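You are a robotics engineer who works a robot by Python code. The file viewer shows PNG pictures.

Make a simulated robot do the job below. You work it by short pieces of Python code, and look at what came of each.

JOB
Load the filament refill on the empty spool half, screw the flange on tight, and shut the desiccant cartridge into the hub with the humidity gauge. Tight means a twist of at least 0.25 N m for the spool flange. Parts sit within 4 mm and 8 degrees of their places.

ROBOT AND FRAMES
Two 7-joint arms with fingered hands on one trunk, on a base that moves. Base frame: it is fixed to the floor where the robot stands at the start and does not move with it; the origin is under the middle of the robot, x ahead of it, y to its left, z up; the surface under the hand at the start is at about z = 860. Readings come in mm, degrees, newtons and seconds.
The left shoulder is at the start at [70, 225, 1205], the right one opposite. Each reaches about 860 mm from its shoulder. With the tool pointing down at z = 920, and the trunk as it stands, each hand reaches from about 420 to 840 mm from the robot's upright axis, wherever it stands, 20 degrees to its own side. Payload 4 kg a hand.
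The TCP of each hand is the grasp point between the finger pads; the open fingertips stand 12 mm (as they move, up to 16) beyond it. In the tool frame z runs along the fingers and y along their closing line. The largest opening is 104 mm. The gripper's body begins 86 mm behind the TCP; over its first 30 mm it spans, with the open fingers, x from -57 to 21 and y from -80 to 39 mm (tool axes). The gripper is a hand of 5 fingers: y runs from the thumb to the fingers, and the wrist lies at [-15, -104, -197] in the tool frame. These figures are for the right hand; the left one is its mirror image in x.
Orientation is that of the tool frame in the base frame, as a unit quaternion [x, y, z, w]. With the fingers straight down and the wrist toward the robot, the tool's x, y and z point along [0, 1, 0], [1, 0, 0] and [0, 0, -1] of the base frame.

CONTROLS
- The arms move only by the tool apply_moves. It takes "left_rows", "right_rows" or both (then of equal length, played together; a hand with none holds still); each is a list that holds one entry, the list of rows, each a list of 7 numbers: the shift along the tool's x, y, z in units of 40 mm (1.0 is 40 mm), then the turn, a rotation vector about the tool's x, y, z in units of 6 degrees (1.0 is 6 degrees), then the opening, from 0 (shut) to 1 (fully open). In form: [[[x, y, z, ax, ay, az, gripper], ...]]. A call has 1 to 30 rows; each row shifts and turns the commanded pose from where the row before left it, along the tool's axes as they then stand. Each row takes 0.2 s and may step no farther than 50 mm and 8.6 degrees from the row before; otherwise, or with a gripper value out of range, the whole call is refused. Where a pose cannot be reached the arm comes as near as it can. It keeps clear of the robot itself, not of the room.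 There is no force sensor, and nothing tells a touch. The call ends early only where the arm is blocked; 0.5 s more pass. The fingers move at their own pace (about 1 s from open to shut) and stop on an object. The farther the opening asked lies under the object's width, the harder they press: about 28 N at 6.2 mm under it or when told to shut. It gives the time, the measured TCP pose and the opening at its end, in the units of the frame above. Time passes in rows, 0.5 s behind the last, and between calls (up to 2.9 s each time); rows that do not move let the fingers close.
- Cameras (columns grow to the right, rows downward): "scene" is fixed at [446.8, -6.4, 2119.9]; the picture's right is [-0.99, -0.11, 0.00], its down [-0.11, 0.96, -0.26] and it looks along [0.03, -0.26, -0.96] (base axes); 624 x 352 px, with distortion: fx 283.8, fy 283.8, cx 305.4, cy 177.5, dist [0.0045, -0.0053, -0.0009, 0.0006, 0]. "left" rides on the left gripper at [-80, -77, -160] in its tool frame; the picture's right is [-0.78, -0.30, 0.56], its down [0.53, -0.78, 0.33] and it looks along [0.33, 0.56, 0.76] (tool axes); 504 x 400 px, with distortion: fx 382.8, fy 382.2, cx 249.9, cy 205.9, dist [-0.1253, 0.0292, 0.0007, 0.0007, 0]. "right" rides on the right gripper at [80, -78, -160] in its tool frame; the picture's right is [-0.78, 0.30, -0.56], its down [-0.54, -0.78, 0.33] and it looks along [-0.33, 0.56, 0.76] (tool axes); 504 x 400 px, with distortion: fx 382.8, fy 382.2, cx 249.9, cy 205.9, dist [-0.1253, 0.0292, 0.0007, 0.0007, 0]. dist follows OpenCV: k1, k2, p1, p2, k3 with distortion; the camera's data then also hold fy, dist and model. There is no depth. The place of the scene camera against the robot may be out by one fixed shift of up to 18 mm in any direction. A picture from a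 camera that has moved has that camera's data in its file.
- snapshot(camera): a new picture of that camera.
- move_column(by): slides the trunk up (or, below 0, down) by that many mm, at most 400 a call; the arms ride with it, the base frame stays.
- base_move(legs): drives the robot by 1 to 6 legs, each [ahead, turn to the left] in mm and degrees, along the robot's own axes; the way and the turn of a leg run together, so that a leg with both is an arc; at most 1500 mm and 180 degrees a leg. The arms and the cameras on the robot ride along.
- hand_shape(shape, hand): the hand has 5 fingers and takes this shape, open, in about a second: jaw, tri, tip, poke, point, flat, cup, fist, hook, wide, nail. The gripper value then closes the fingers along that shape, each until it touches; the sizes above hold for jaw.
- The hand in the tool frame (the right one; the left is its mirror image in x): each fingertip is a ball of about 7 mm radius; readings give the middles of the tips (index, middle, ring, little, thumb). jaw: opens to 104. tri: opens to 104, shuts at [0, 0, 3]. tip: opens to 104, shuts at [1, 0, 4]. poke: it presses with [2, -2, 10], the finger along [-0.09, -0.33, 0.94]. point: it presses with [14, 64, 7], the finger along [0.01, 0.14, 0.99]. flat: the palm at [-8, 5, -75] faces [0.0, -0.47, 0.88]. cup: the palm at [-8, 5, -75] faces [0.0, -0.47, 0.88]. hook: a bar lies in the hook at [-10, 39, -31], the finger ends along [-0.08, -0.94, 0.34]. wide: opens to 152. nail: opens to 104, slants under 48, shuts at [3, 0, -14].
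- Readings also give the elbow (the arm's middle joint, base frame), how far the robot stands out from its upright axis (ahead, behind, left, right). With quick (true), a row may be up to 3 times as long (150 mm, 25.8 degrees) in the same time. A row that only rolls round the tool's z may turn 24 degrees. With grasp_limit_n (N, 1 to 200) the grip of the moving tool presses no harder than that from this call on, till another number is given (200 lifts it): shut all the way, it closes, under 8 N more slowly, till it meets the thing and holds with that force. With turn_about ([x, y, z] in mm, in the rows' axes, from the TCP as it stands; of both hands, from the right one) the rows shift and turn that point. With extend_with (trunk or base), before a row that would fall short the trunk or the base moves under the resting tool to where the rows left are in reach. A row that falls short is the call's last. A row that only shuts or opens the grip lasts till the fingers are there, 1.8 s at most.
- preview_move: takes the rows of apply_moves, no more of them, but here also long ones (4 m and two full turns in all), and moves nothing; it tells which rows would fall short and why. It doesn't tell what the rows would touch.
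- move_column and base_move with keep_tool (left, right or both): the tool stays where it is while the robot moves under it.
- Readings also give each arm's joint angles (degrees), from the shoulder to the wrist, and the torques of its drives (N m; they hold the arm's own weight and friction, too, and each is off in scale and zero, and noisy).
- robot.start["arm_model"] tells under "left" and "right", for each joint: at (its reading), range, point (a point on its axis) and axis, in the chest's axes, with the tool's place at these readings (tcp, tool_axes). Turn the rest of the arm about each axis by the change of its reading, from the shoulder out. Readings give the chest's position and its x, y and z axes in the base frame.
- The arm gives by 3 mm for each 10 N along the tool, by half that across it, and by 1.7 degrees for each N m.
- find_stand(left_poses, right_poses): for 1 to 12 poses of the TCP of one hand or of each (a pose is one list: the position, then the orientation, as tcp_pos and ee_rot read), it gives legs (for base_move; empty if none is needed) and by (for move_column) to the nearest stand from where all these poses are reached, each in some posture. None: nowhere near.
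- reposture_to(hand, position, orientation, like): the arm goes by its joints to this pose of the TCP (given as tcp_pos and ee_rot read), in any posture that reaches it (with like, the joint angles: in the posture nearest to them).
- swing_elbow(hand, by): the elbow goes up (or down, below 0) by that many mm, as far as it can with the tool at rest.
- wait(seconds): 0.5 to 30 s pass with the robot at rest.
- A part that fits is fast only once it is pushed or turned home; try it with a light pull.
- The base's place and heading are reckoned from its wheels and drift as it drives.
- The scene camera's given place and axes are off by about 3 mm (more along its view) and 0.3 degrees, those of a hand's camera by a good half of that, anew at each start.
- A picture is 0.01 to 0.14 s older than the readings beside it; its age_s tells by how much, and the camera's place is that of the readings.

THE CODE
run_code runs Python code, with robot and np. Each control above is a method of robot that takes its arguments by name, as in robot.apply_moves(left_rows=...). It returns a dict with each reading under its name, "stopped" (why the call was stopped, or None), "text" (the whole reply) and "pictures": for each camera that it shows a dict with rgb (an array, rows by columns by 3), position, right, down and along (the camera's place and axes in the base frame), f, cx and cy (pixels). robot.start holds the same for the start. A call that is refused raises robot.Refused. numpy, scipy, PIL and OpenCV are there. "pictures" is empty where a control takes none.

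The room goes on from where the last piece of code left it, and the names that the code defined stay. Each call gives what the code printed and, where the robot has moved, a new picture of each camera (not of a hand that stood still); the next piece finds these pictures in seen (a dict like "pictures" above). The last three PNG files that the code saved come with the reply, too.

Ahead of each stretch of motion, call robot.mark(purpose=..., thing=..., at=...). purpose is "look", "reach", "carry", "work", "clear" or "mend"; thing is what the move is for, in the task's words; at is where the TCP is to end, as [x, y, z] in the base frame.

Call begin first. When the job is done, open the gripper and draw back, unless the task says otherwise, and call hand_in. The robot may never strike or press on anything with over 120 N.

Request:
begin()

```text
The code runs in /workdir/runs/start0.
time_s: 0.0
left_tcp_pos: [476.9, 117.4, 1091.3]
left_ee_rot: [0.707, 0.707, 0.001, 0.0]
left_width: 103.5
left_shape: jaw
left_fingertips: [[-6.0, 58.1, 3.8], [10.1, 58.7, 3.3], [28.0, 59.5, -0.2], [42.7, 57.1, -18.5], [0.7, -58.2, 2.8]]
left_joint angles: [69.5, 32.4, -49.2, 125.9, 50.9, -115.2, 66.8]
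left_joint torques: [15.37, 0.13, 5.54, -0.85, -0.19, 0.37, 0.06]
left_elbow: [344.3, 387.2, 1115.8]
right_tcp_pos: [532.3, -337.8, 1162.6]
right_ee_rot: [0.707, 0.707, 0.0, 0.001]
right_width: 103.9
right_shape: jaw
right_fingertips: [[6.1, 57.8, 2.1], [-11.2, 59.2, 4.0], [-28.0, 59.0, 0.2], [-43.4, 57.4, -19.7], [0.3, -59.6, 1.6]]
right_joint angles: [-18.0, 125.8, 24.7, 107.6, 101.3, -51.2, 37.8]
right_joint torques: [9.48, 9.43, 6.79, -3.14, -0.36, 0.64, -0.01]
right_elbow: [149.4, -486.3, 1390.8]
trunk travel left (down, up): [-700.0, 240.0]
robot x, y, heading: [0.8, 0.1, 0.1]
stands out: [608.0, 270.0, 466.0, 568.0]
chest position: [0.6, -0.1, 1205.9]
chest axes: [[1.0, 0.0, -0.0002], [0.0, 1.0, 0.0001], [0.0002, -0.0001, 1.0]]
at 0 s; pictures: scene, right, left
```

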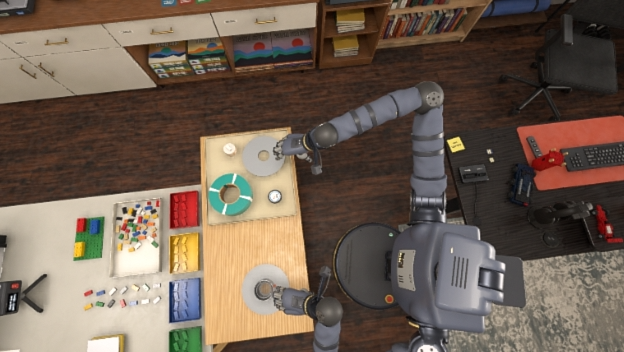

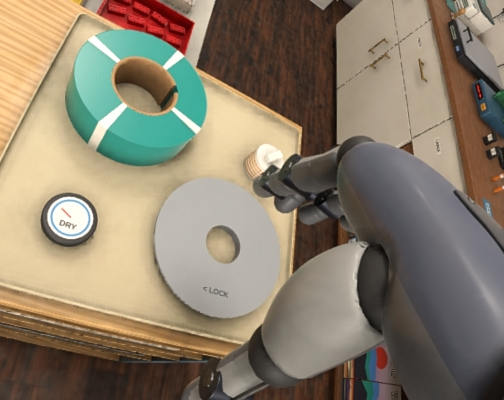

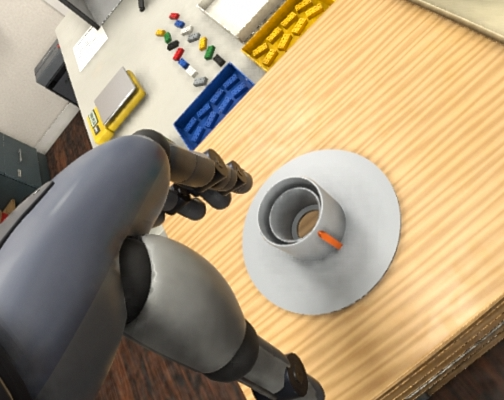

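```python
import numpy as np, cv2, json
from PIL import Image
S=robot.start
print(S.keys())
print(S['text'])
for k,p in S['pictures'].items():
    print(k,{a:(b if a!='rgb' else b.shape) for a,b in p.items()})
print(json.dumps(S['arm_model'],default=lambda o:o.tolist()))
def up(p,name,box=None,s=3):
    im=Image.fromarray(p['rgb'] if isinstance(p,dict) else p)
    if box: im=im.crop(box)
    im=im.resize((im.width*s,im.height*s),Image.BICUBIC); im.save(name)
P0=S['pictures']
up(P0['scene'],'a.png',(180,110,340,340),6)
up(P0['right'],'b.png',(0,0,330,340),4)
up(P0['left'],'c.png',(220,130,420,330),6)
```

```text
dict_keys(['stopped', 'text', 'time_s', 'left_tcp_pos', 'left_ee_rot', 'left_width', 'left_shape', 'left_fingertips', 'left_joint angles', 'left_joint torques', 'left_elbow', 'right_tcp_pos', 'right_ee_rot', 'right_width', 'right_shape', 'right_fingertips', 'right_joint angles', 'right_joint torques', 'right_elbow', 'trunk travel left (down, up)', 'robot x, y, heading', 'stands out', 'chest position', 'chest axes', 'pictures', 'arm_model'])
time_s: 0.0
left_tcp_pos: [476.9, 117.4, 1091.3]
left_ee_rot: [0.707, 0.707, 0.001, 0.0]
left_width: 103.5
left_shape: jaw
left_fingertips: [[-6.0, 58.1, 3.8], [10.1, 58.7, 3.3], [28.0, 59.5, -0.2], [42.7, 57.1, -18.5], [0.7, -58.2, 2.8]]
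left_joint angles: [69.5, 32.4, -49.2, 125.9, 50.9, -115.2, 66.8]
left_joint torques: [15.37, 0.13, 5.54, -0.85, -0.19, 0.37, 0.06]
left_elbow: [344.3, 387.2, 1115.8]
right_tcp_pos: [532.3, -337.8, 1162.6]
right_ee_rot: [0.707, 0.707, 0.0, 0.001]
right_width: 103.9
right_shape: jaw
right_fingertips: [[6.1, 57.8, 2.1], [-11.2, 59.2, 4.0], [-28.0, 59.0, 0.2], [-43.4, 57.4, -19.7], [0.3, -59.6, 1.6]]
right_joint angles: [-18.0, 125.8, 24.7, 107.6, 101.3, -51.2, 37.8]
right_joint torques: [9.48, 9.43, 6.79, -3.14, -0.36, 0.64, -0.01]
right_elbow: [149.4, -486.3, 1390.8]
trunk travel left (down, up): [-700.0, 240.0]
robot x, y, heading: [0.8, 0.1, 0.1]
stands out: [608.0, 270.0, 466.0, 568.0]
chest position: [0.6, -0.1, 1205.9]
chest axes: [[1.0, 0.0, -0.0002], [0.0, 1.0, 0.0001], [0.0002, -0.0001, 1.0]]
scene {'position': array([ 446.8,   -6.4, 2119.9]), 'right': array([-0.9937, -0.1121,  0.    ]), 'down': array([-0.1082,  0.9589, -0.2623]), 'along': array([ 0.0294, -0.2607, -0.965 ]), 'f': 283.8, 'cx': 305.4, 'cy': 177.5, 'fy': 283.8, 'dist': array([ 0.0045, -0.0053, -0.0009,  0.0006,  0.    ]), 'model': 'radial', 'age_s': 0.027, 'rgb': (352, 624, 3)}
right {'position': array([ 454.5, -257.8, 1322.4]), 'right': array([ 0.296 , -0.7757,  0.5574]), 'down': array([-0.7767, -0.5351, -0.3321]), 'along': array([ 0.5559, -0.3345, -0.7609]), 'f': 382.8, 'cx': 249.9, 'cy': 205.9, 'fy': 382.2, 'dist': array([-0.1253,  0.0292,  0.0007,  0.0007,  0.    ]), 'model': 'radial', 'age_s': 0.026, 'rgb': (400, 504, 3)}
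left {'position': array([ 400.6,   37.3, 1252.4]), 'right': array([-0.2949, -0.7758, -0.5579]), 'down': array([-0.777 ,  0.5345, -0.3325]), 'along': array([ 0.5562,  0.3354, -0.7604]), 'f': 382.8, 'cx': 249.9, 'cy': 205.9, 'fy': 382.2, 'dist': array([-0.1253,  0.0292,  0.0007,  0.0007,  0.    ]), 'model': 'radial', 'age_s': 0.047, 'rgb': (400, 504, 3)}
{"left": {"at": [69.47, 32.4, -49.2, 125.93, 50.86, -115.17, 66.84], "range": [[-66.0, 170.0], [-23.0, 147.0], [-147.0, 147.0], [2.0, 144.0], [-164.0, 164.0], [-115.0, 115.0], [-172.0, 172.0]], "point": [[69.8, 155.1, 0.1], [69.8, 225.1, 0.1], [148.1, 278.1, -29.2], [342.9, 389.1, -88.2], [365.8, 307.8, -32.5], [371.9, 132.4, 84.3], [405.0, 132.4, 40.3]], "axis": [[0.0, -1.0, 0.0001], [0.3505, 0.0001, 0.9366], [-0.7907, -0.5358, 0.296], [0.0626, -0.5517, -0.8317], [-0.0291, 0.8319, -0.5541], [-0.7342, -0.394, -0.5529], [-0.6015, -0.0001, 0.7989]], "slides": [false, false, false, false, false, false, false], "tcp": [476.3, 117.4, -113.0], "tool_axes": [[-0.0006, 1.0, -0.0003], [1.0, 0.0006, -0.0004], [-0.0004, -0.0003, -1.0]]}, "right": {"at": [-18.05, 125.79, 24.65, 107.61, 101.33, -51.19, 37.78], "range": [[-66.0, 170.0], [-23.0, 147.0], [-147.0, 147.0], [2.0, 144.0], [-164.0, 164.0], [-115.0, 115.0], [-172.0, 172.0]], "point": [[69.8, -154.9, 0.1], [69.8, -224.9, 0.1], [87.7, -305.2, 55.2], [148.9, -487.7, 184.4], [244.4, -454.3, 182.4], [427.6, -353.6, 155.0], [460.7, -353.5, 111.1]], "axis": [[0.0, -1.0, 0.0001], [-0.9509, 0.0, 0.3096], [0.1811, -0.8111, 0.5561], [-0.1684, 0.5316, 0.8301], [0.8688, 0.4779, -0.1298], [0.4897, -0.7901, 0.3687], [0.6018, 0.0004, -0.7986]], "slides": [false, false, false, false, false, false, false], "tcp": [532.0, -338.5, -42.2], "tool_axes": [[-0.0005, 1.0, 0.0001], [1.0, 0.0005, 0.0], [0.0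, 0.0001, -1.0]]}}
at 0 s; pictures: a.png, b.png, c.png
```

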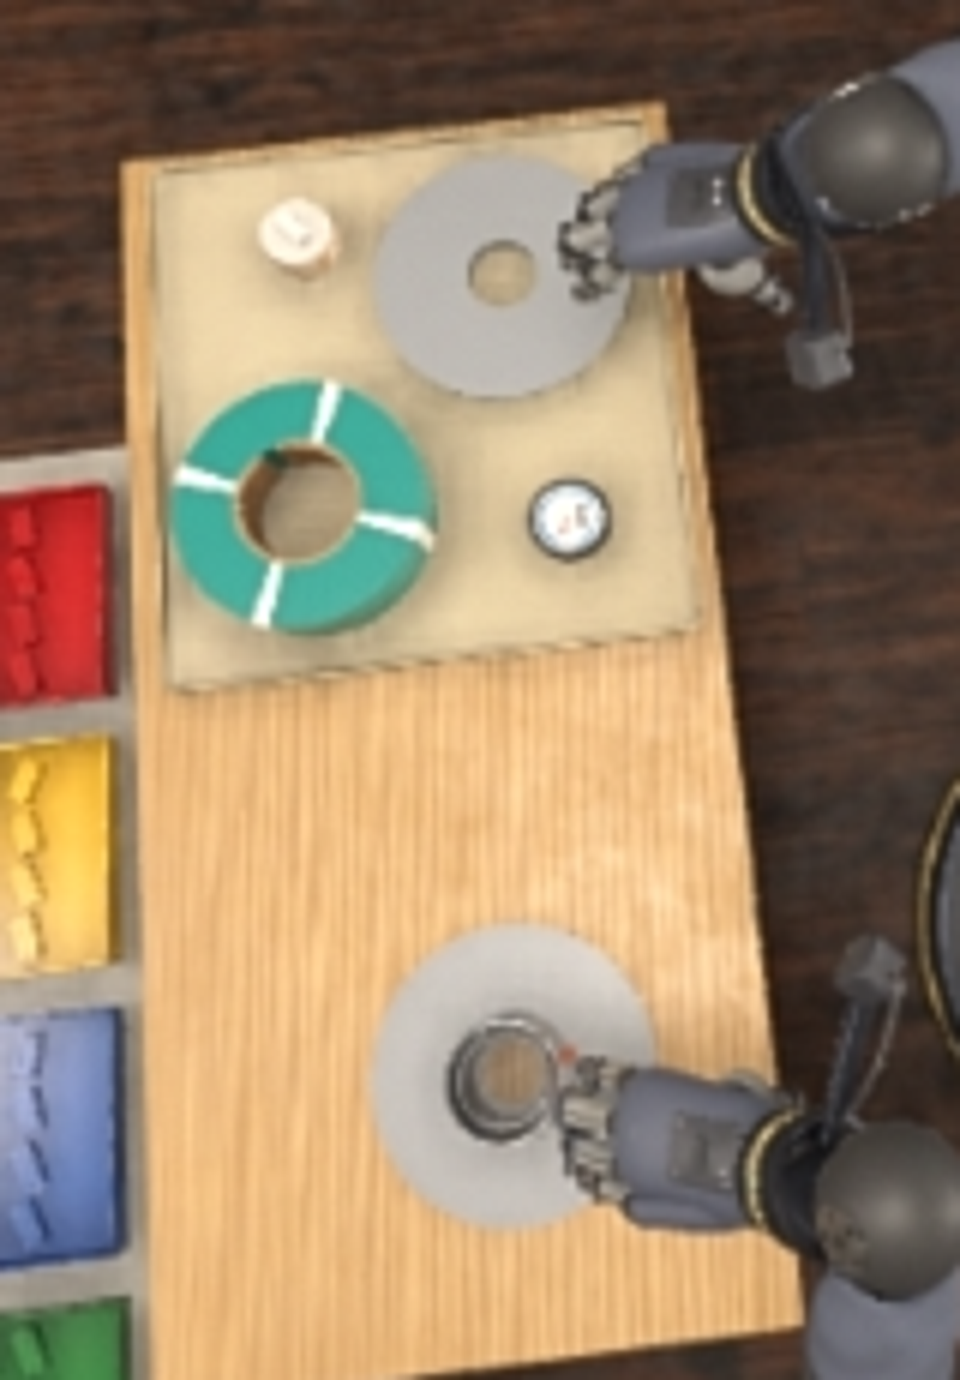

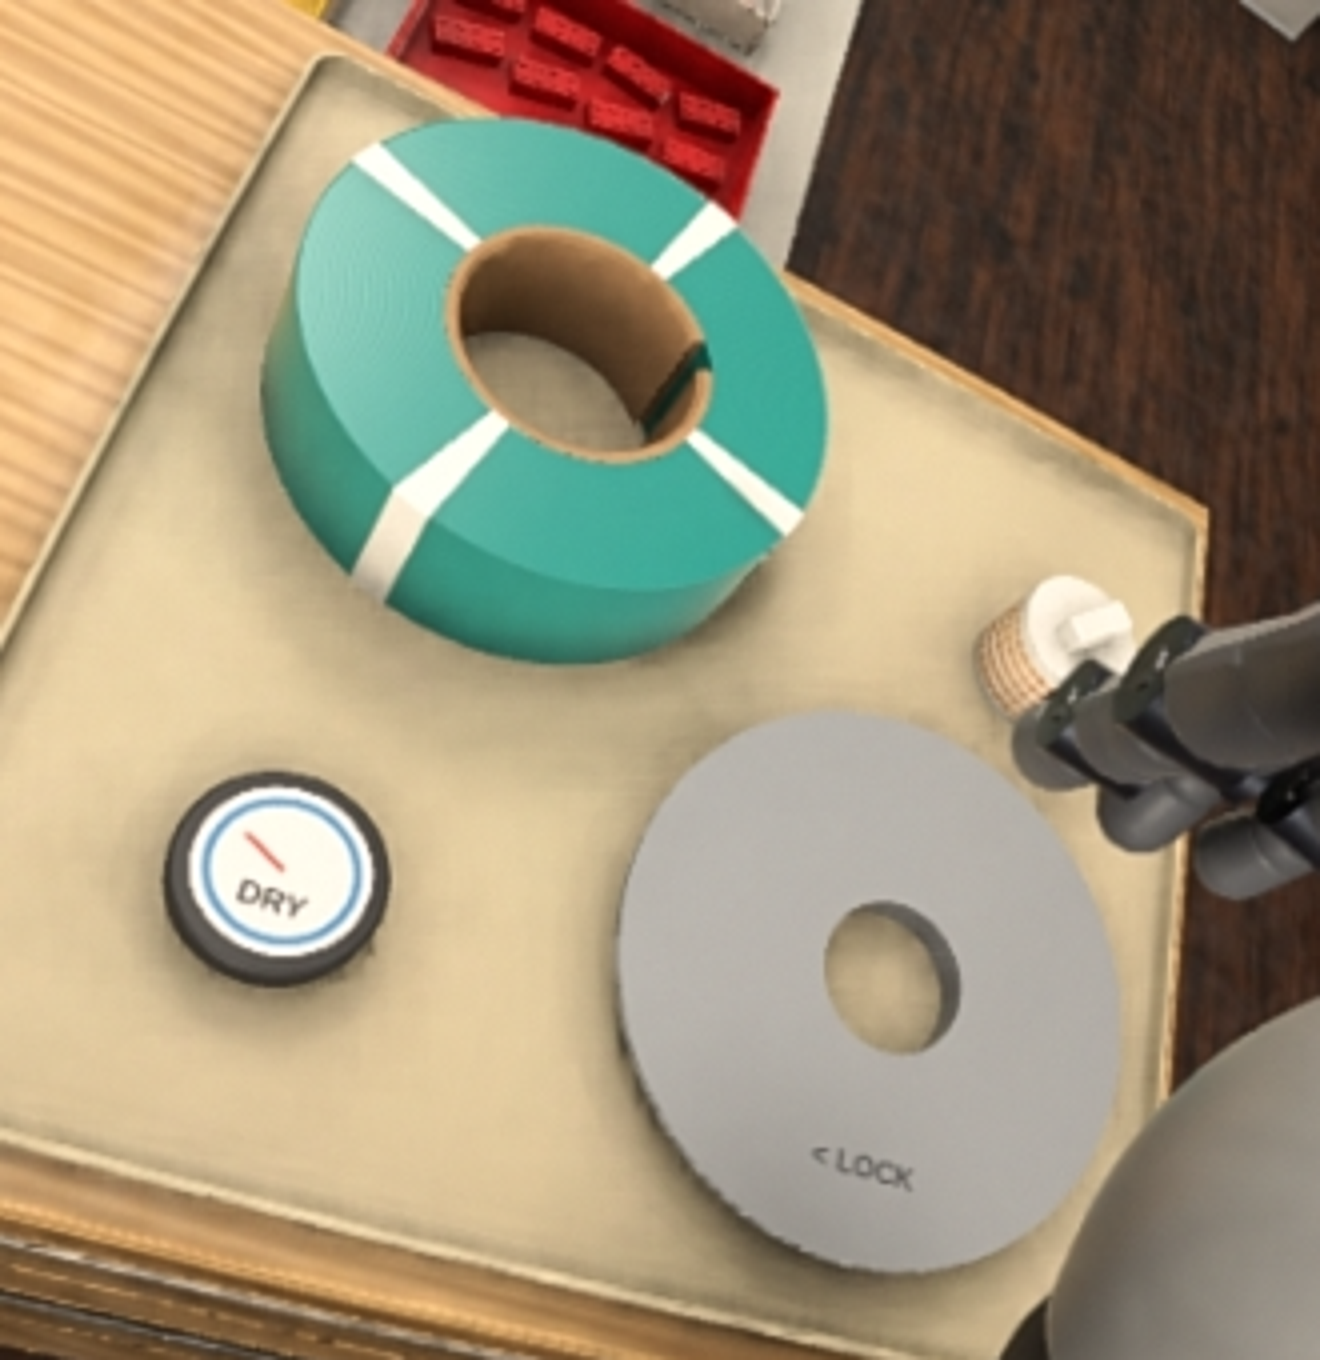

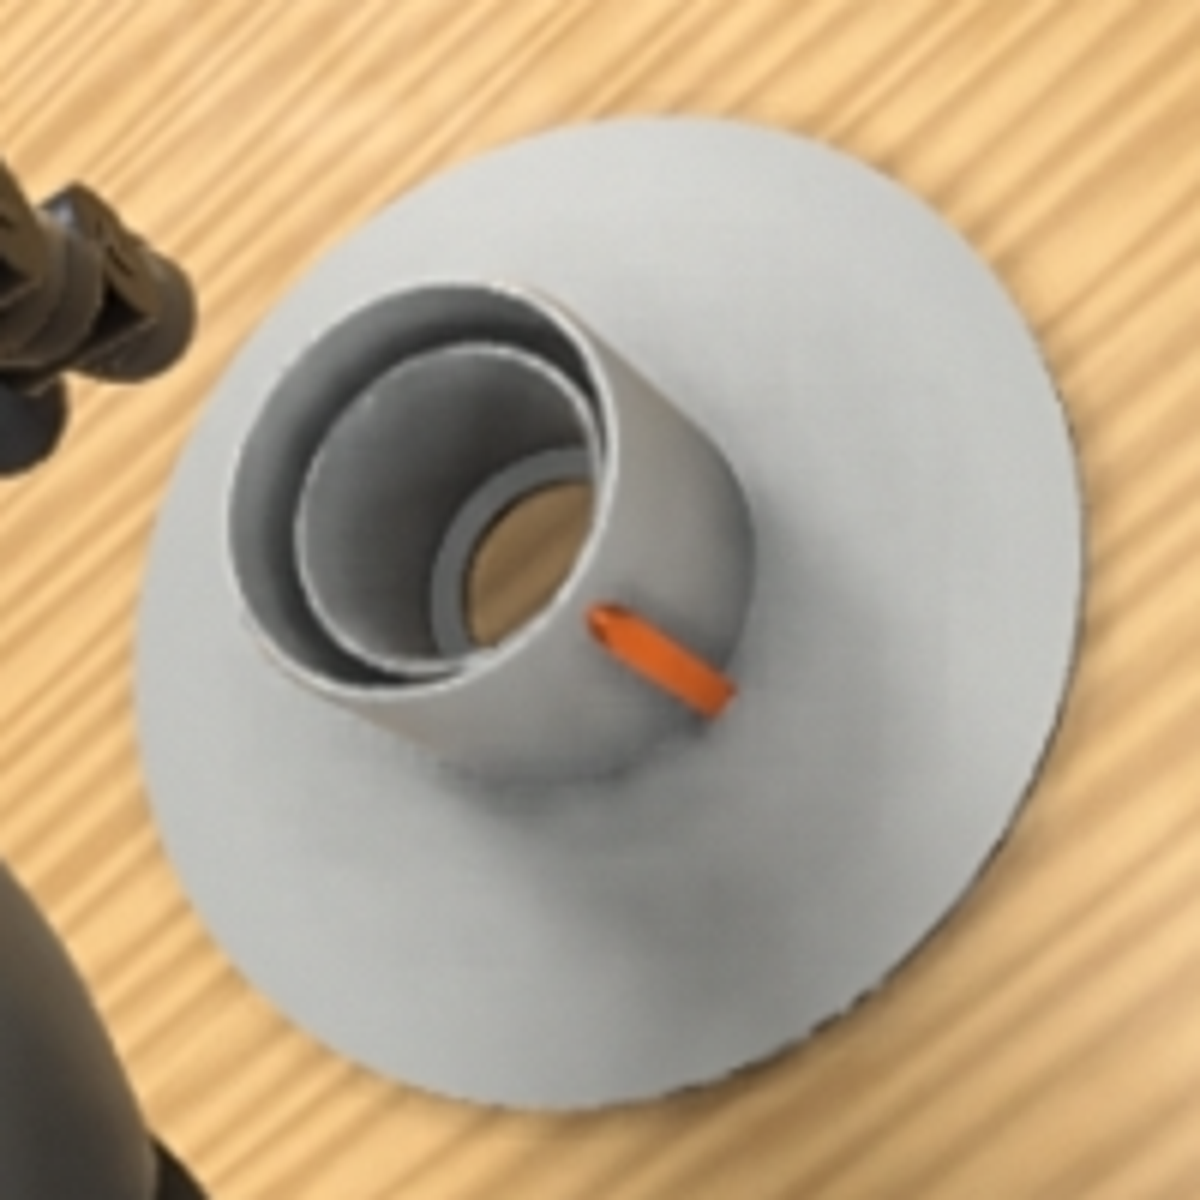

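```python
from scipy.spatial.transform import Rotation as Rot
from scipy.optimize import least_squares
from scipy import ndimage as ndi
def KD(p):
    return np.array([[p['f'],0,p['cx']],[0,p.get('fy',p['f']),p['cy']],[0,0,1.]]), np.array(p.get('dist',np.zeros(5)),float)
def Rc(p):
    R=np.array([p['right'],p['down'],p['along']],float)
    u,s,vt=np.linalg.svd(R); return u@vt
def proj(p,X):
    X=np.atleast_2d(np.array(X,float)); K,D=KD(p)
    Xc=(X-p['position'])@Rc(p).T
    return cv2.projectPoints(Xc,np.zeros(3),np.zeros(3),K,D)[0].reshape(-1,2)
def ray(p,uv):
    uv=np.atleast_2d(np.array(uv,float)); K,D=KD(p)
    n=cv2.undistortPointsIter(uv.reshape(-1,1,2),K,D,None,None,(3,100,1e-10)).reshape(-1,2)
    d=np.c_[n,np.ones(len(n))]@Rc(p); return d/np.linalg.norm(d,axis=1,keepdims=True)
def onz(p,uv,z):
    d=ray(p,uv); t=(z-p['position'][2])/d[:,2]; return p['position']+d*t[:,None]
def tri(obs):
    A=np.zeros((3,3));b=np.zeros(3)
    for p,uv in obs:
        d=ray(p,uv)[0]; M=np.eye(3)-np.outer(d,d); A+=M; b+=M@p['position']
    X=np.linalg.solve(A,b); return X,[np.round(proj(p,X)[0]-uv,2) for p,uv in obs]
def circ(c,r,n=120,a0=0,a1=360):
    a=np.radians(np.linspace(a0,a1,n)); return np.c_[c[0]+r*np.cos(a),c[1]+r*np.sin(a),np.full(n,c[2])]
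def fitc(X):
    A=np.c_[2*X[:,0],2*X[:,1],np.ones(len(X))]; s=np.linalg.lstsq(A,(X[:,:2]**2).sum(1),rcond=None)[0]
    r=np.sqrt(s[2]+s[0]**2+s[1]**2); return s[:2],r,np.std(np.linalg.norm(X[:,:2]-s[:2],axis=1)-r)
def z2(pts,box,s): # zoomed px -> orig px
    return (np.array(pts,float)+0.5)/s-0.5+np.array(box[:2])
def view(p,name,box=None,s=3,curves=(),pts=(),gamma=1.0):
    rgb=p['rgb']
    if gamma!=1: rgb=(255*(rgb/255.)**gamma).astype(np.uint8)
    if box is None: box=(0,0,rgb.shape[1],rgb.shape[0])
    im=Image.fromarray(rgb).crop(box); im=np.array(im.resize((im.width*s,im.height*s),Image.BICUBIC))
    cols=[(255,0,0),(0,0,255),(255,0,255),(0,200,0),(255,160,0),(0,255,255)]
    for i,c in enumerate(curves):
        uv=(proj(p,c)-np.array(box[:2])+0.5)*s-0.5
        for q in uv: 
            if np.all(np.abs(q)<5000): cv2.circle(im,(int(round(q[0])),int(round(q[1]))),1,cols[i%6],-1)
    for i,c in enumerate(pts):
        q=((proj(p,c)-np.array(box[:2])+0.5)*s-0.5)[0]
        cv2.drawMarker(im,(int(round(q[0])),int(round(q[1]))),cols[i%6],cv2.MARKER_CROSS,12,1)
    Image.fromarray(im).save(name)
def ortho(p,name,c,half,z,s=4,gamma=1.0):
    # top view: up = +x, left = +y
    n=int(2*half*s); g=(np.arange(n)+0.5)/s-half
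    X=np.stack([np.broadcast_to((c[0]-g)[:,None],(n,n)),np.broadcast_to((c[1]-g)[None,:],(n,n)),np.full((n,n),z)],-1).reshape(-1,3)
    uv=proj(p,X).reshape(n,n,2).astype(np.float32)
    im=cv2.remap(p['rgb'],uv[...,0],uv[...,1],cv2.INTER_CUBIC)
    if gamma!=1: im=(255*(im/255.)**gamma).astype(np.uint8)
    if name: Image.fromarray(im).save(name)
    return im
sc,R0,L0=P0['scene'],P0['right'],P0['left']
bs=(180,110);br=(0,0);bl=(220,130)
# spool flange
fl=z2([(680,116),(900,180),(1040,360),(1082,540),(1040,760),(870,990),(560,1108),(300,1030),(160,820),(135,660),(200,430),(400,205)],bl,6)
for z in (860,863,866): print('spool flange',z,fitc(onz(L0,fl,z)))
hub=z2([(460,282),(560,310),(620,430),(590,570),(490,670),(380,698),(270,650),(226,530),(260,400),(350,315)],bl,6)
for z in (910,920,925,930,940): print('hub top',z,fitc(onz(L0,hub,z)))
inner=z2([(470,342),(560,380),(350,395),(297,520),(330,625),(420,674)],bl,6)
for z in (900,905,910,915,920): print('inner top',z,fitc(onz(L0,inner,z)))
fs=z2([(518,921),(373,1075),(510,1229),(650,1020),(410,970),(415,1185)],bs,6)
print('scene spool',fitc(onz(sc,fs,863)))
# triangulate straps
for a,b in [((332,383),(793,522)),((180,475),(722,213)),((262,624),(368,153)),((430,530),(412,505)),((569,518),(282,870)),((502,272),(892,976))]:
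    print(tri([(sc,z2(a,bs,6)),(R0,z2(b,br,4))]))
```

```text
spool flange 860 (array([610.192091  , 144.05173733]), np.float64(101.3416034076143), np.float64(0.5888082397791607))
spool flange 863 (array([608.58970498, 143.23559255]), np.float64(100.56682050694408), np.float64(0.5843066477319077))
spool flange 866 (array([606.98731896, 142.41944777]), np.float64(99.79203760627756), np.float64(0.5798050556846481))
hub top 910 (array([616.5499001 , 147.06520456]), np.float64(40.5473562989317), np.float64(0.4613262219360612))
hub top 920 (array([610.24295209, 143.85944509]), np.float64(39.363146126657035), np.float64(0.4478529093794168))
hub top 925 (array([607.08947808, 142.25656535]), np.float64(38.77104104051853), np.float64(0.4411162531010872))
hub top 930 (array([603.93600407, 140.65368561]), np.float64(38.17893595438147), np.float64(0.4343795968227599))
hub top 940 (array([597.62905605, 137.44792613]), np.float64(36.99472578208919), np.float64(0.4209062842660394))
inner top 900 (array([616.11378069, 146.80734645]), np.float64(31.9399393536254), np.float64(0.6578455477734324))
inner top 905 (array([613.05598017, 145.25360998]), np.float64(31.48676200751223), np.float64(0.648511757368084))
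inner top 910 (array([609.99817965, 143.69987351]), np.float64(31.033584661401793), np.float64(0.6391779669627063))
inner top 915 (array([606.94037913, 142.14613704]), np.float64(30.580407315300935), np.float64(0.6298441765573731))
inner top 920 (array([603.88257861, 140.59240057]), np.float64(30.127229969190225), np.float64(0.6205103861520208))
scene spool (array([596.87124256, 145.12358438]), np.float64(99.21742087300389), np.float64(1.0931356331597566))
(array([ 790.47807776, -314.79475022,  934.18136634]), [array([-0.06, -0.96]), array([-3.03, -0.98])])
(array([ 887.28859041, -236.40992288,  934.58096416]), [array([-0.25, -1.31]), array([-3.98, -1.02])])
(array([ 811.97260721, -138.23237382,  930.77973435]), [array([-0.66, -1.37]), array([-5.28, -0.34])])
(array([ 703.43417233, -216.12395775,  942.04284765]), [array([-0.64, -1.47]), array([-6.28, -0.2 ])])
(array([ 614.54332963, -244.09855272,  885.52588518]), [array([-0.6 , -0.89]), array([-4.37,  0.83])])
(array([ 686.18938352, -422.89006651,  900.70551782]), [array([ 0.16, -0.59]), array([-1.77, -1.11])])
at 0 s; pictures: none, as the robot has not moved
```

```python
def edges(p,X,w=3.0,sig=0.6,sign=0,chan=None):
    """X: Nx3 curve; returns subpixel edge points near its projection along normals"""
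    uv=proj(p,X); t=np.gradient(uv,axis=0); t/=np.linalg.norm(t,axis=1,keepdims=True); n=np.c_[t[:,1],-t[:,0]]
    im=p['rgb'].astype(float); s=np.arange(-w-1,w+1.01,0.1); out=[];st=[]
    ims=[ndi.gaussian_filter(im[...,k],sig) for k in range(3)] if chan is None else [ndi.gaussian_filter(im@np.array(chan,float),sig)]
    for q,nn,tt in zip(uv,n,t):
        prof=[np.mean([ndi.map_coordinates(I,[(q[1]+s*nn[1]+o*tt[1]),(q[0]+s*nn[0]+o*tt[0])],order=1,mode='nearest') for o in(-1,0,1)],0) for I in ims]
        g=np.array([ndi.gaussian_filter1d(a,5,order=1) for a in prof])*10
        m=np.linalg.norm(g,axis=0) if sign==0 else sign*g.sum(0)
        m[:10]=-1e9;m[-10:]=-1e9; i=m.argmax(); out.append(q+s[i]*nn); st.append(m[i])
    return np.array(out),np.array(st)
def rfit(X,it=4):
    k=np.ones(len(X),bool)
    for _ in range(it):
        c,r,s=fitc(X[k]); e=np.abs(np.linalg.norm(X[:,:2]-c,axis=1)-r); k=e<max(2.0*s,0.15)
    return np.round(c,2),round(r,2),round(s,2),int(k.sum())
top=z2([(500,118),(620,145),(740,225),(815,350),(825,450),(770,555),(640,590),(500,555),(390,490),(315,380),(295,280),(340,175),(410,130)],br,4)
bot=z2([(262,400),(285,490),(350,575),(450,640),(560,662),(660,645)],br,4)
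cin=z2([(540,234),(620,262),(690,335),(700,400),(680,435),(620,452),(540,430),(480,375),(460,310),(480,255)],br,4)
cinb=z2([(470,335),(510,331),(570,348),(620,390),(640,425)],br,4)
for z in (915,920,925,930): print('top',z,fitc(onz(R0,top,z)),'in',fitc(onz(R0,cin,z)))
for z in (860,863,866): print('bot',z,fitc(onz(R0,bot,z)),fitc(onz(R0,cinb,z)))
fo=z2([(820,712),(960,750),(1070,870),(1118,1020),(1080,1180),(1000,1250),(900,1272),(760,1220),(660,1110),(620,960),(650,830),(730,742)],br,4)
fi=z2([(880,900),(935,922),(960,985),(945,1035),(905,1053),(850,1030),(825,965),(842,918)],br,4)
fib=z2([(880,910),(915,935),(938,985),(932,1035)],br,4)
for z in (865,875,880,885,890): print('flange',z,fitc(onz(R0,fo,z)),fitc(onz(R0,fi,z)),fitc(onz(R0,fib,z)))
view(R0,'a.png',(30,180,110,260),14)
view(R0,'b.png',(230,130,300,200),16)
view(R0,'c.png',(100,45,190,125),14,gamma=0.7)
```

```text
top 915 (array([ 819.66888169, -230.21333239]), np.float64(93.89194831522335), np.float64(1.0053643026922323)) in (array([ 819.45246488, -230.34127465]), np.float64(42.835074791689834), np.float64(0.9959815823524292))
top 920 (array([ 815.18718211, -230.55190219]), np.float64(92.73961708897237), np.float64(0.9930255164539901)) in (array([ 814.97342137, -230.67827422]), np.float64(42.309362042662045), np.float64(0.9837579497757272))
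top 925 (array([ 810.70548253, -230.89047199]), np.float64(91.5872858627184), np.float64(0.9806867302157458)) in (array([ 810.49437787, -231.01527379]), np.float64(41.78364929361392), np.float64(0.9715343171989483))
top 930 (array([ 806.22378296, -231.2290418 ]), np.float64(90.43495463646099), np.float64(0.9683479439775113)) in (array([ 806.01533436, -231.35227337]), np.float64(41.257936544581646), np.float64(0.9593106846221919))
bot 860 (array([ 815.84479704, -229.80156743]), np.float64(91.54794018754693), np.float64(0.3013329267557315)) (array([ 819.20169395, -231.81345618]), np.float64(43.50877121441504), np.float64(0.0877354976066773))
bot 863 (array([ 813.50043201, -229.98321816]), np.float64(90.95398728840455), np.float64(0.29937791209258535)) (array([ 816.83554974, -231.982054  ]), np.float64(43.226491124329804), np.float64(0.08716627941288753))
bot 866 (array([ 811.15606698, -230.16486889]), np.float64(90.3600343892571), np.float64(0.29742289742934874)) (array([ 814.46940553, -232.15065181]), np.float64(42.944211034278176), np.float64(0.0865970612190492))
flange 865 (array([ 704.80923359, -440.65743355]), np.float64(102.62287431976833), np.float64(0.9635310672630418)) (array([ 706.56330451, -440.91890289]), np.float64(28.456759846652844), np.float64(0.346789389373981)) (array([ 696.36047737, -432.41640393]), np.float64(30.60586270010116), np.float64(0.059432468388285246))
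flange 875 (array([ 699.33679735, -436.65967593]), np.float64(100.37926097653009), np.float64(0.9424656744501173)) (array([ 701.05251954, -436.91542884]), np.float64(27.83461817969177), np.float64(0.33920763621759464)) (array([ 691.07275377, -428.59881748]), np.float64(29.936735837401383), np.float64(0.058133114029173386))
flange 880 (array([ 696.60057923, -434.66079712]), np.float64(99.25745430490929), np.float64(0.9319329780436916)) (array([ 698.29712705, -434.91369182]), np.float64(27.52354734622518), np.float64(0.33541675963940226)) (array([ 688.42889197, -426.69002426]), np.float64(29.602172406060784), np.float64(0.057483436849576026))
flange 885 (array([ 693.86436111, -432.66191831]), np.float64(98.13564763328966), np.float64(0.9214002816372018)) (array([ 695.54173457, -432.9119548 ]), np.float64(27.212476512735336), np.float64(0.33162588306116)) (array([ 685.78503018, -424.78123104]), np.float64(29.26760897468374), np.float64(0.05683375966997611))
flange 890 (array([ 691.12814299, -430.6630395 ]), np.float64(97.01384096166798), np.float64(0.9108675852307181)) (array([ 692.78634208, -430.91021777]), np.float64(26.901405679252807), np.float64(0.3278350064829651)) (array([ 683.14116838, -422.87243782]), np.float64(28.93304554333638), np.float64(0.05618408249038837))
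at 0 s; pictures: a.png, b.png, c.png
```

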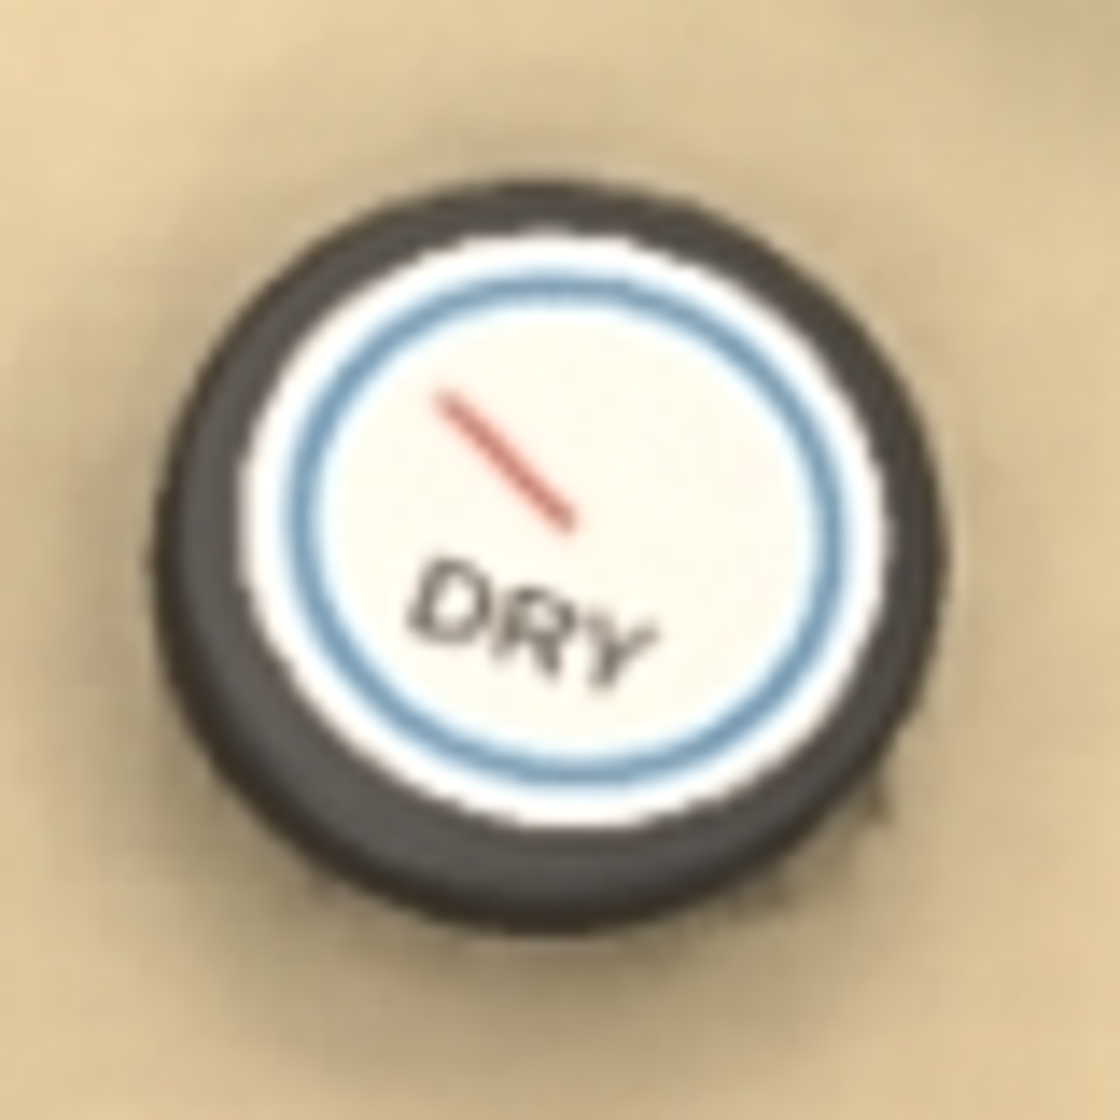

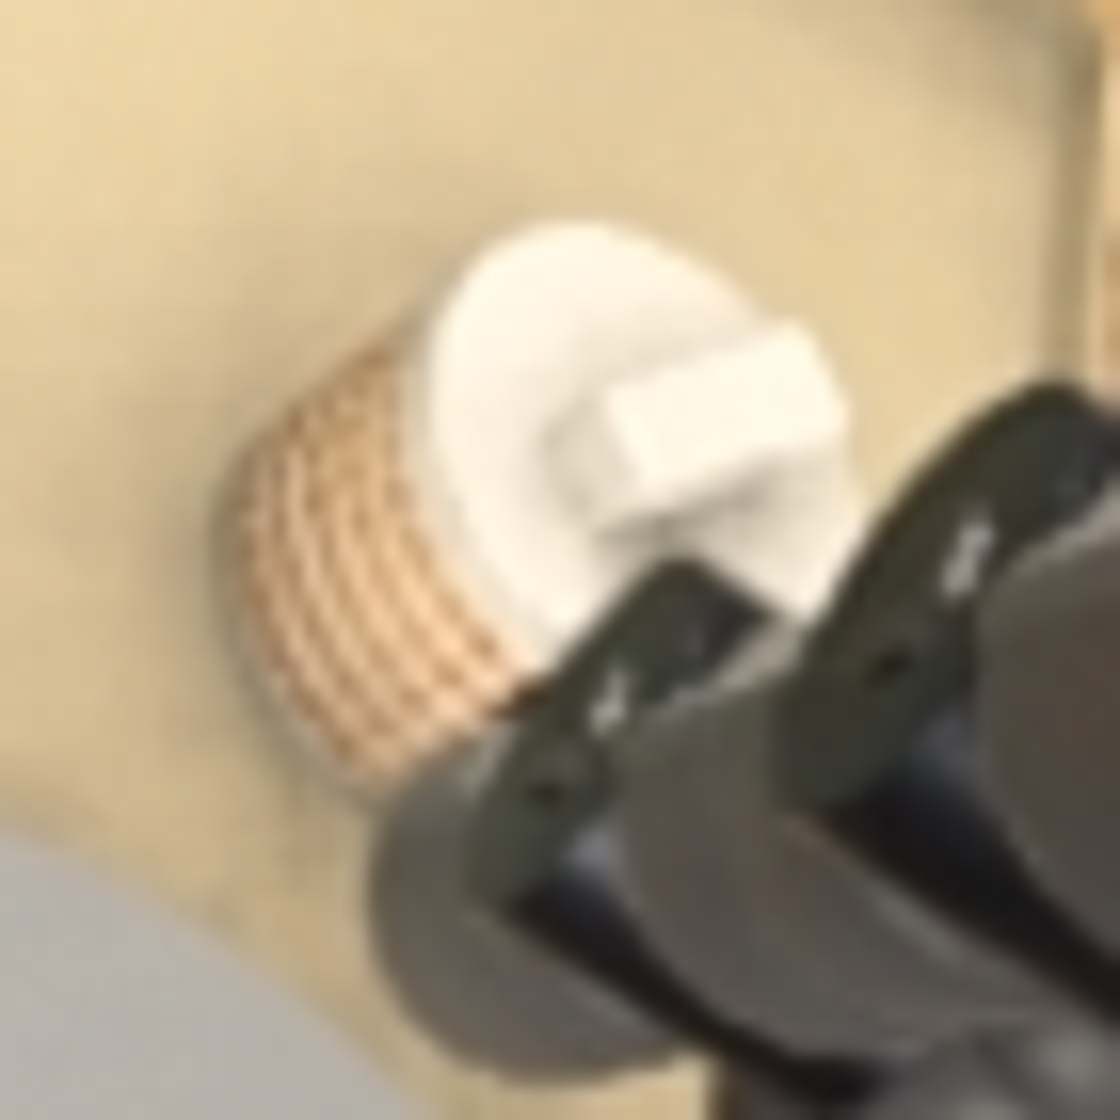

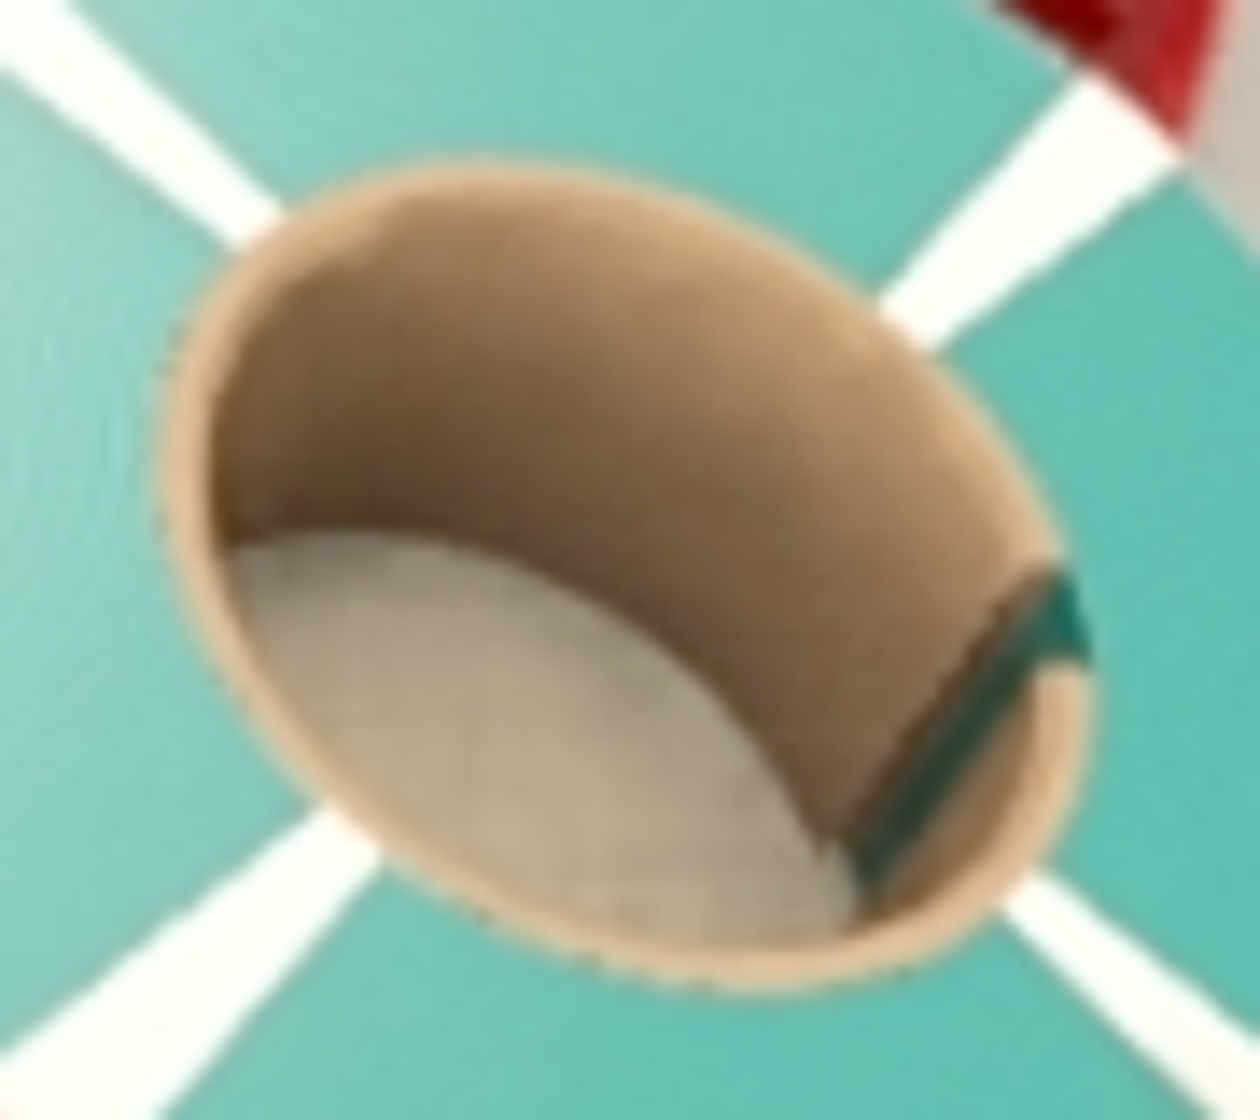

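```python
def fitedge(p,c,r,arcs=((0,360),),w=2.5,n=120,thr=4,**k):
    c=np.array(c,float)
    for it in range(2):
        E=[]
        for a0,a1 in arcs:
            e,s=edges(p,circ(c,r,max(6,int(n*(a1-a0)/360)),a0,a1),w=w if it==0 else 1.5,**k); E.append(e[s>thr])
        E=np.vstack(E); res=rfit(onz(p,E,c[2])); c[:2]=res[0]; r=res[1]
    return res,E
F={}
F['rt']=fitedge(R0,(812.5,-230.7,923),92);print(F['rt'][0])
F['rco']=fitedge(R0,(812.5,-230.7,923),45.5,w=1.5,chan=(1,-1,0),thr=2);print(F['rco'][0])
F['rb']=fitedge(R0,(813.5,-230,863),91,arcs=((115,245),),chan=(1,-.5,0),thr=2);print(F['rb'][0])
F['fo']=fitedge(R0,(698,-435.6,878),99.7,chan=(-1,0,1),thr=1);print(F['fo'][0])
F['sf']=fitedge(L0,(608.6,143.2,863),100.5,chan=(-1,0,1),thr=1);print(F['sf'][0])
view(R0,'a.png',(55,20,215,175),7,curves=[circ((*F['rt'][0][0],923),F['rt'][0][1]),circ((*F['rco'][0][0],923),F['rco'][0][1]),circ((*F['rb'][0][0],863),F['rb'][0][1])])
ortho(R0,'b.png',(812.5,-230.7),100,923,s=5)
ortho(L0,'c.png',(608.6,143.2),50,923,s=10)
```

```text
(array([ 812.42, -230.12]), np.float64(91.62), np.float64(0.45), 95)
(array([ 812.51, -230.41]), np.float64(46.37), np.float64(0.18), 110)
(array([ 814.89, -230.14]), np.float64(92.39), np.float64(0.09), 35)
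(array([ 698.26, -435.17]), np.float64(101.1), np.float64(0.48), 107)
(array([609.11, 143.47]), np.float64(101.31), np.float64(0.31), 119)
at 0 s; pictures: a.png, b.png, c.png
```

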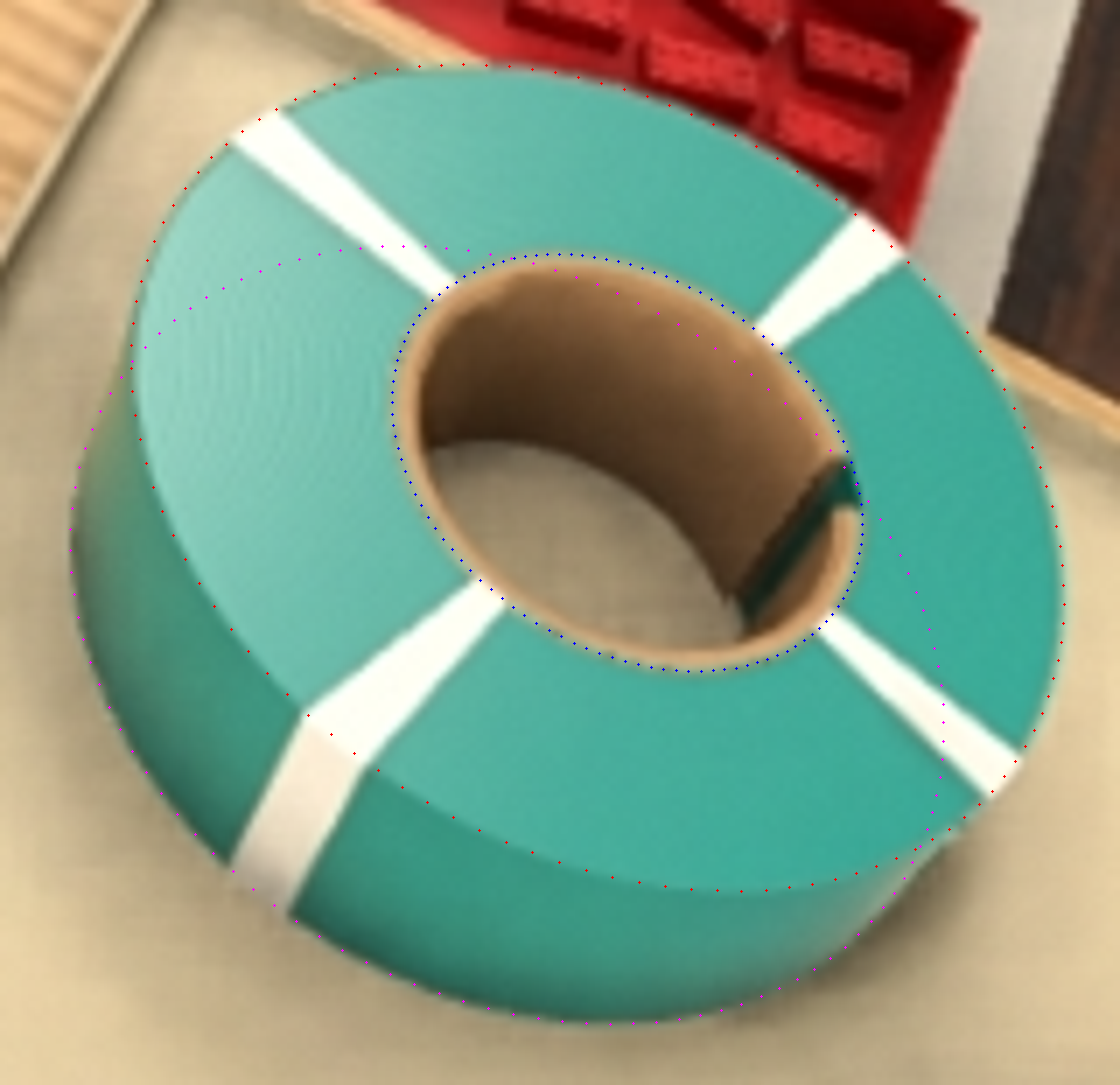

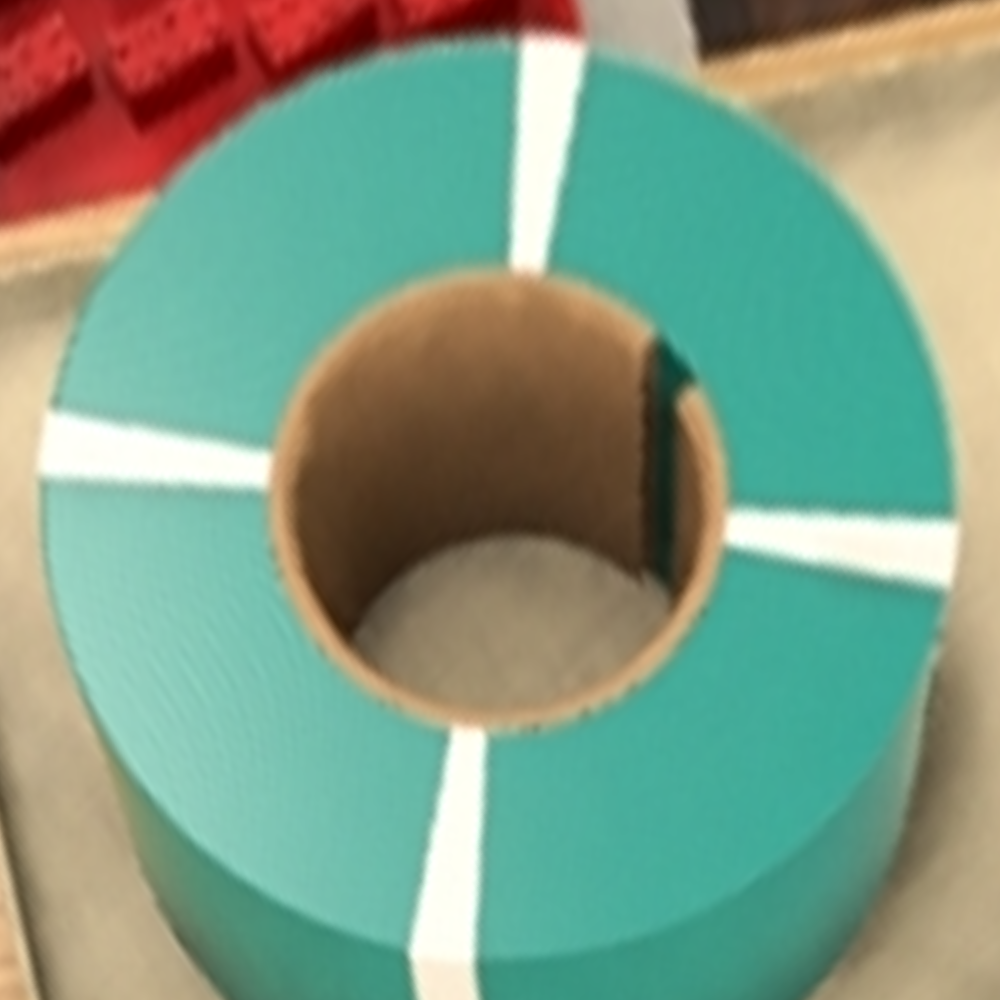

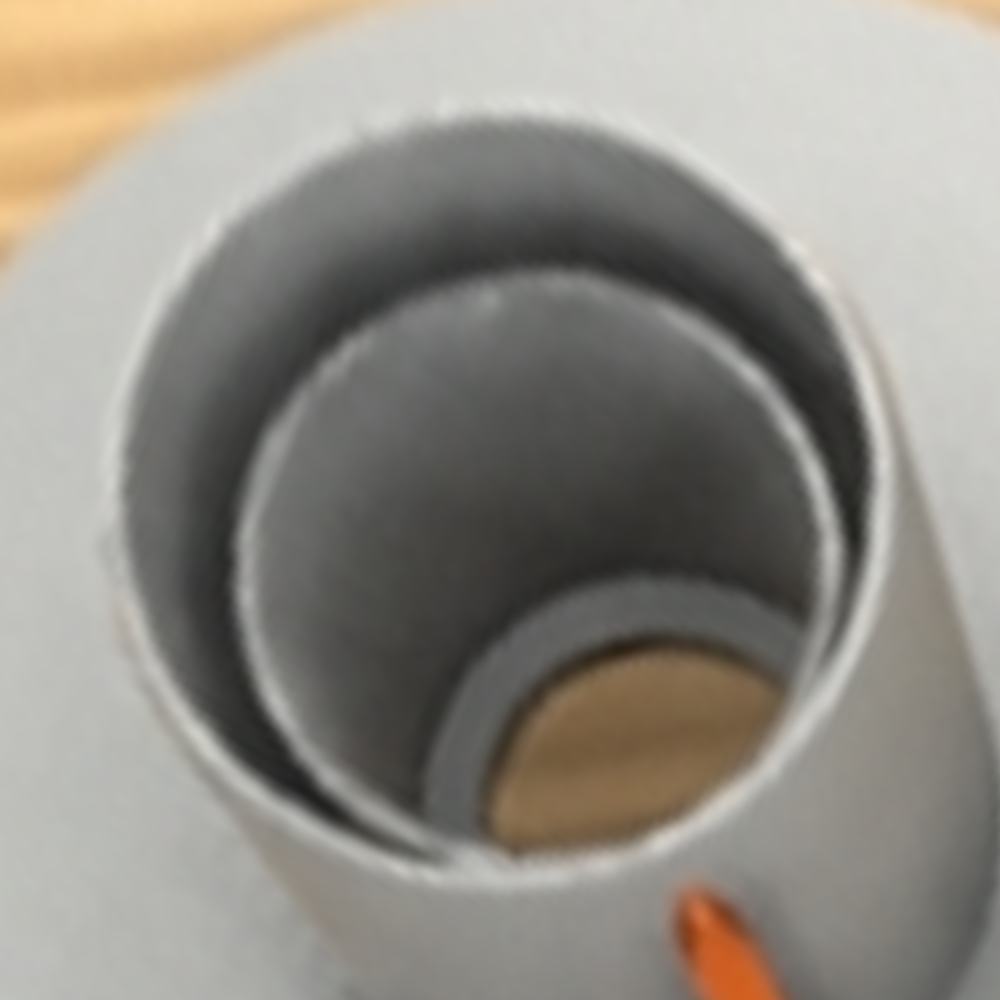

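```python
# key
for nm,q,z in [('base',(727,703),863),('base l',(714,717),863),('base r',(738,690),863)]:
    X=onz(L0,z2([q],bl,6),z)[0]; d=X[:2]-[609.1,143.5]; print(nm,X,np.linalg.norm(d),np.degrees(np.arctan2(d[1],d[0])))
for z in (895,900,905,910):
    X=onz(L0,z2([(598,612)],bl,6),z)[0]; d=X[:2]-[609.1,143.5]; print('top',X,np.linalg.norm(d),np.degrees(np.arctan2(d[1],d[0])))
# scene shift estimate
sc2=dict(sc); sc2['position']=sc['position']+np.array([12,-1.5,0])
print('table',onz(sc2,z2([(665,102),(805,1325),(122,163)],bs,6),860))
print('table from left',onz(L0,[(504,287),(370,400)],860))
print('cartridge',tri([(sc2,z2((295,234),bs,6)),(R0,z2((640,455),(230,130),16))]))
print('gauge',tri([(sc2,z2((569,518),bs,6)),(R0,z2((565,528),(30,180),14))]))
for z in (100,200,300): print('base',z,fitc(onz(sc2,[(334,268),(345,237),(372,223),(345,294),(372,307)],z)))
view(sc,'a.png',(280,180,540,352),5,gamma=0.6)
view(L0,'b.png',(305,220,355,260),22)
view(R0,'c.png',(0,260,330,400),4,gamma=0.6)
```

```text
base [568.9620608  124.17894641 863.        ] 44.546125249680784 -154.29540121318158
base l [567.8838179  127.53206842 863.        ] 44.201227425294476 -158.8226862509436
base r [570.06810017 121.24902403 863.        ] 44.92877848100703 -150.31376534412584
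top [582.50597277 130.39145435 895.        ] 29.64922011570464 -153.76070618029277
top [579.96112144 129.08911168 900.        ] 32.50765980338422 -153.68489825639236
top [577.41627012 127.786769   905.        ] 35.36614719952426 -153.621344666156
top [574.87141879 126.48442633 910.        ] 38.22467160103609 -153.56729636994035
table [[ 597.78415845 -593.53688194  860.        ]
 [ 392.76572361  280.21312734  860.        ]
 [1021.52485239 -492.23219039  860.        ]]
table from left [[456.04579636   8.23651547 860.        ]
 [417.2179136  165.16433361 860.        ]]
cartridge (array([ 858.55022162, -438.16779023,  904.50243099]), [array([ 0.27, -1.09]), array([-2.77, -1.7 ])])
gauge (array([ 626.70981489, -246.69249255,  861.15659794]), [array([-0.02, -0.04]), array([-0.17,  0.03])])
base 100 (array([-15.12205374,   2.80475715]), np.float64(274.52537817947376), np.float64(5.569623871580528))
base 200 (array([8.34059559, 2.27479244]), np.float64(260.9343400993968), np.float64(5.293886267165412))
base 300 (array([31.80324492,  1.74482774]), np.float64(247.34330201931996), np.float64(5.0181486627503356))
at 0 s; pictures: a.png, b.png, c.png
```

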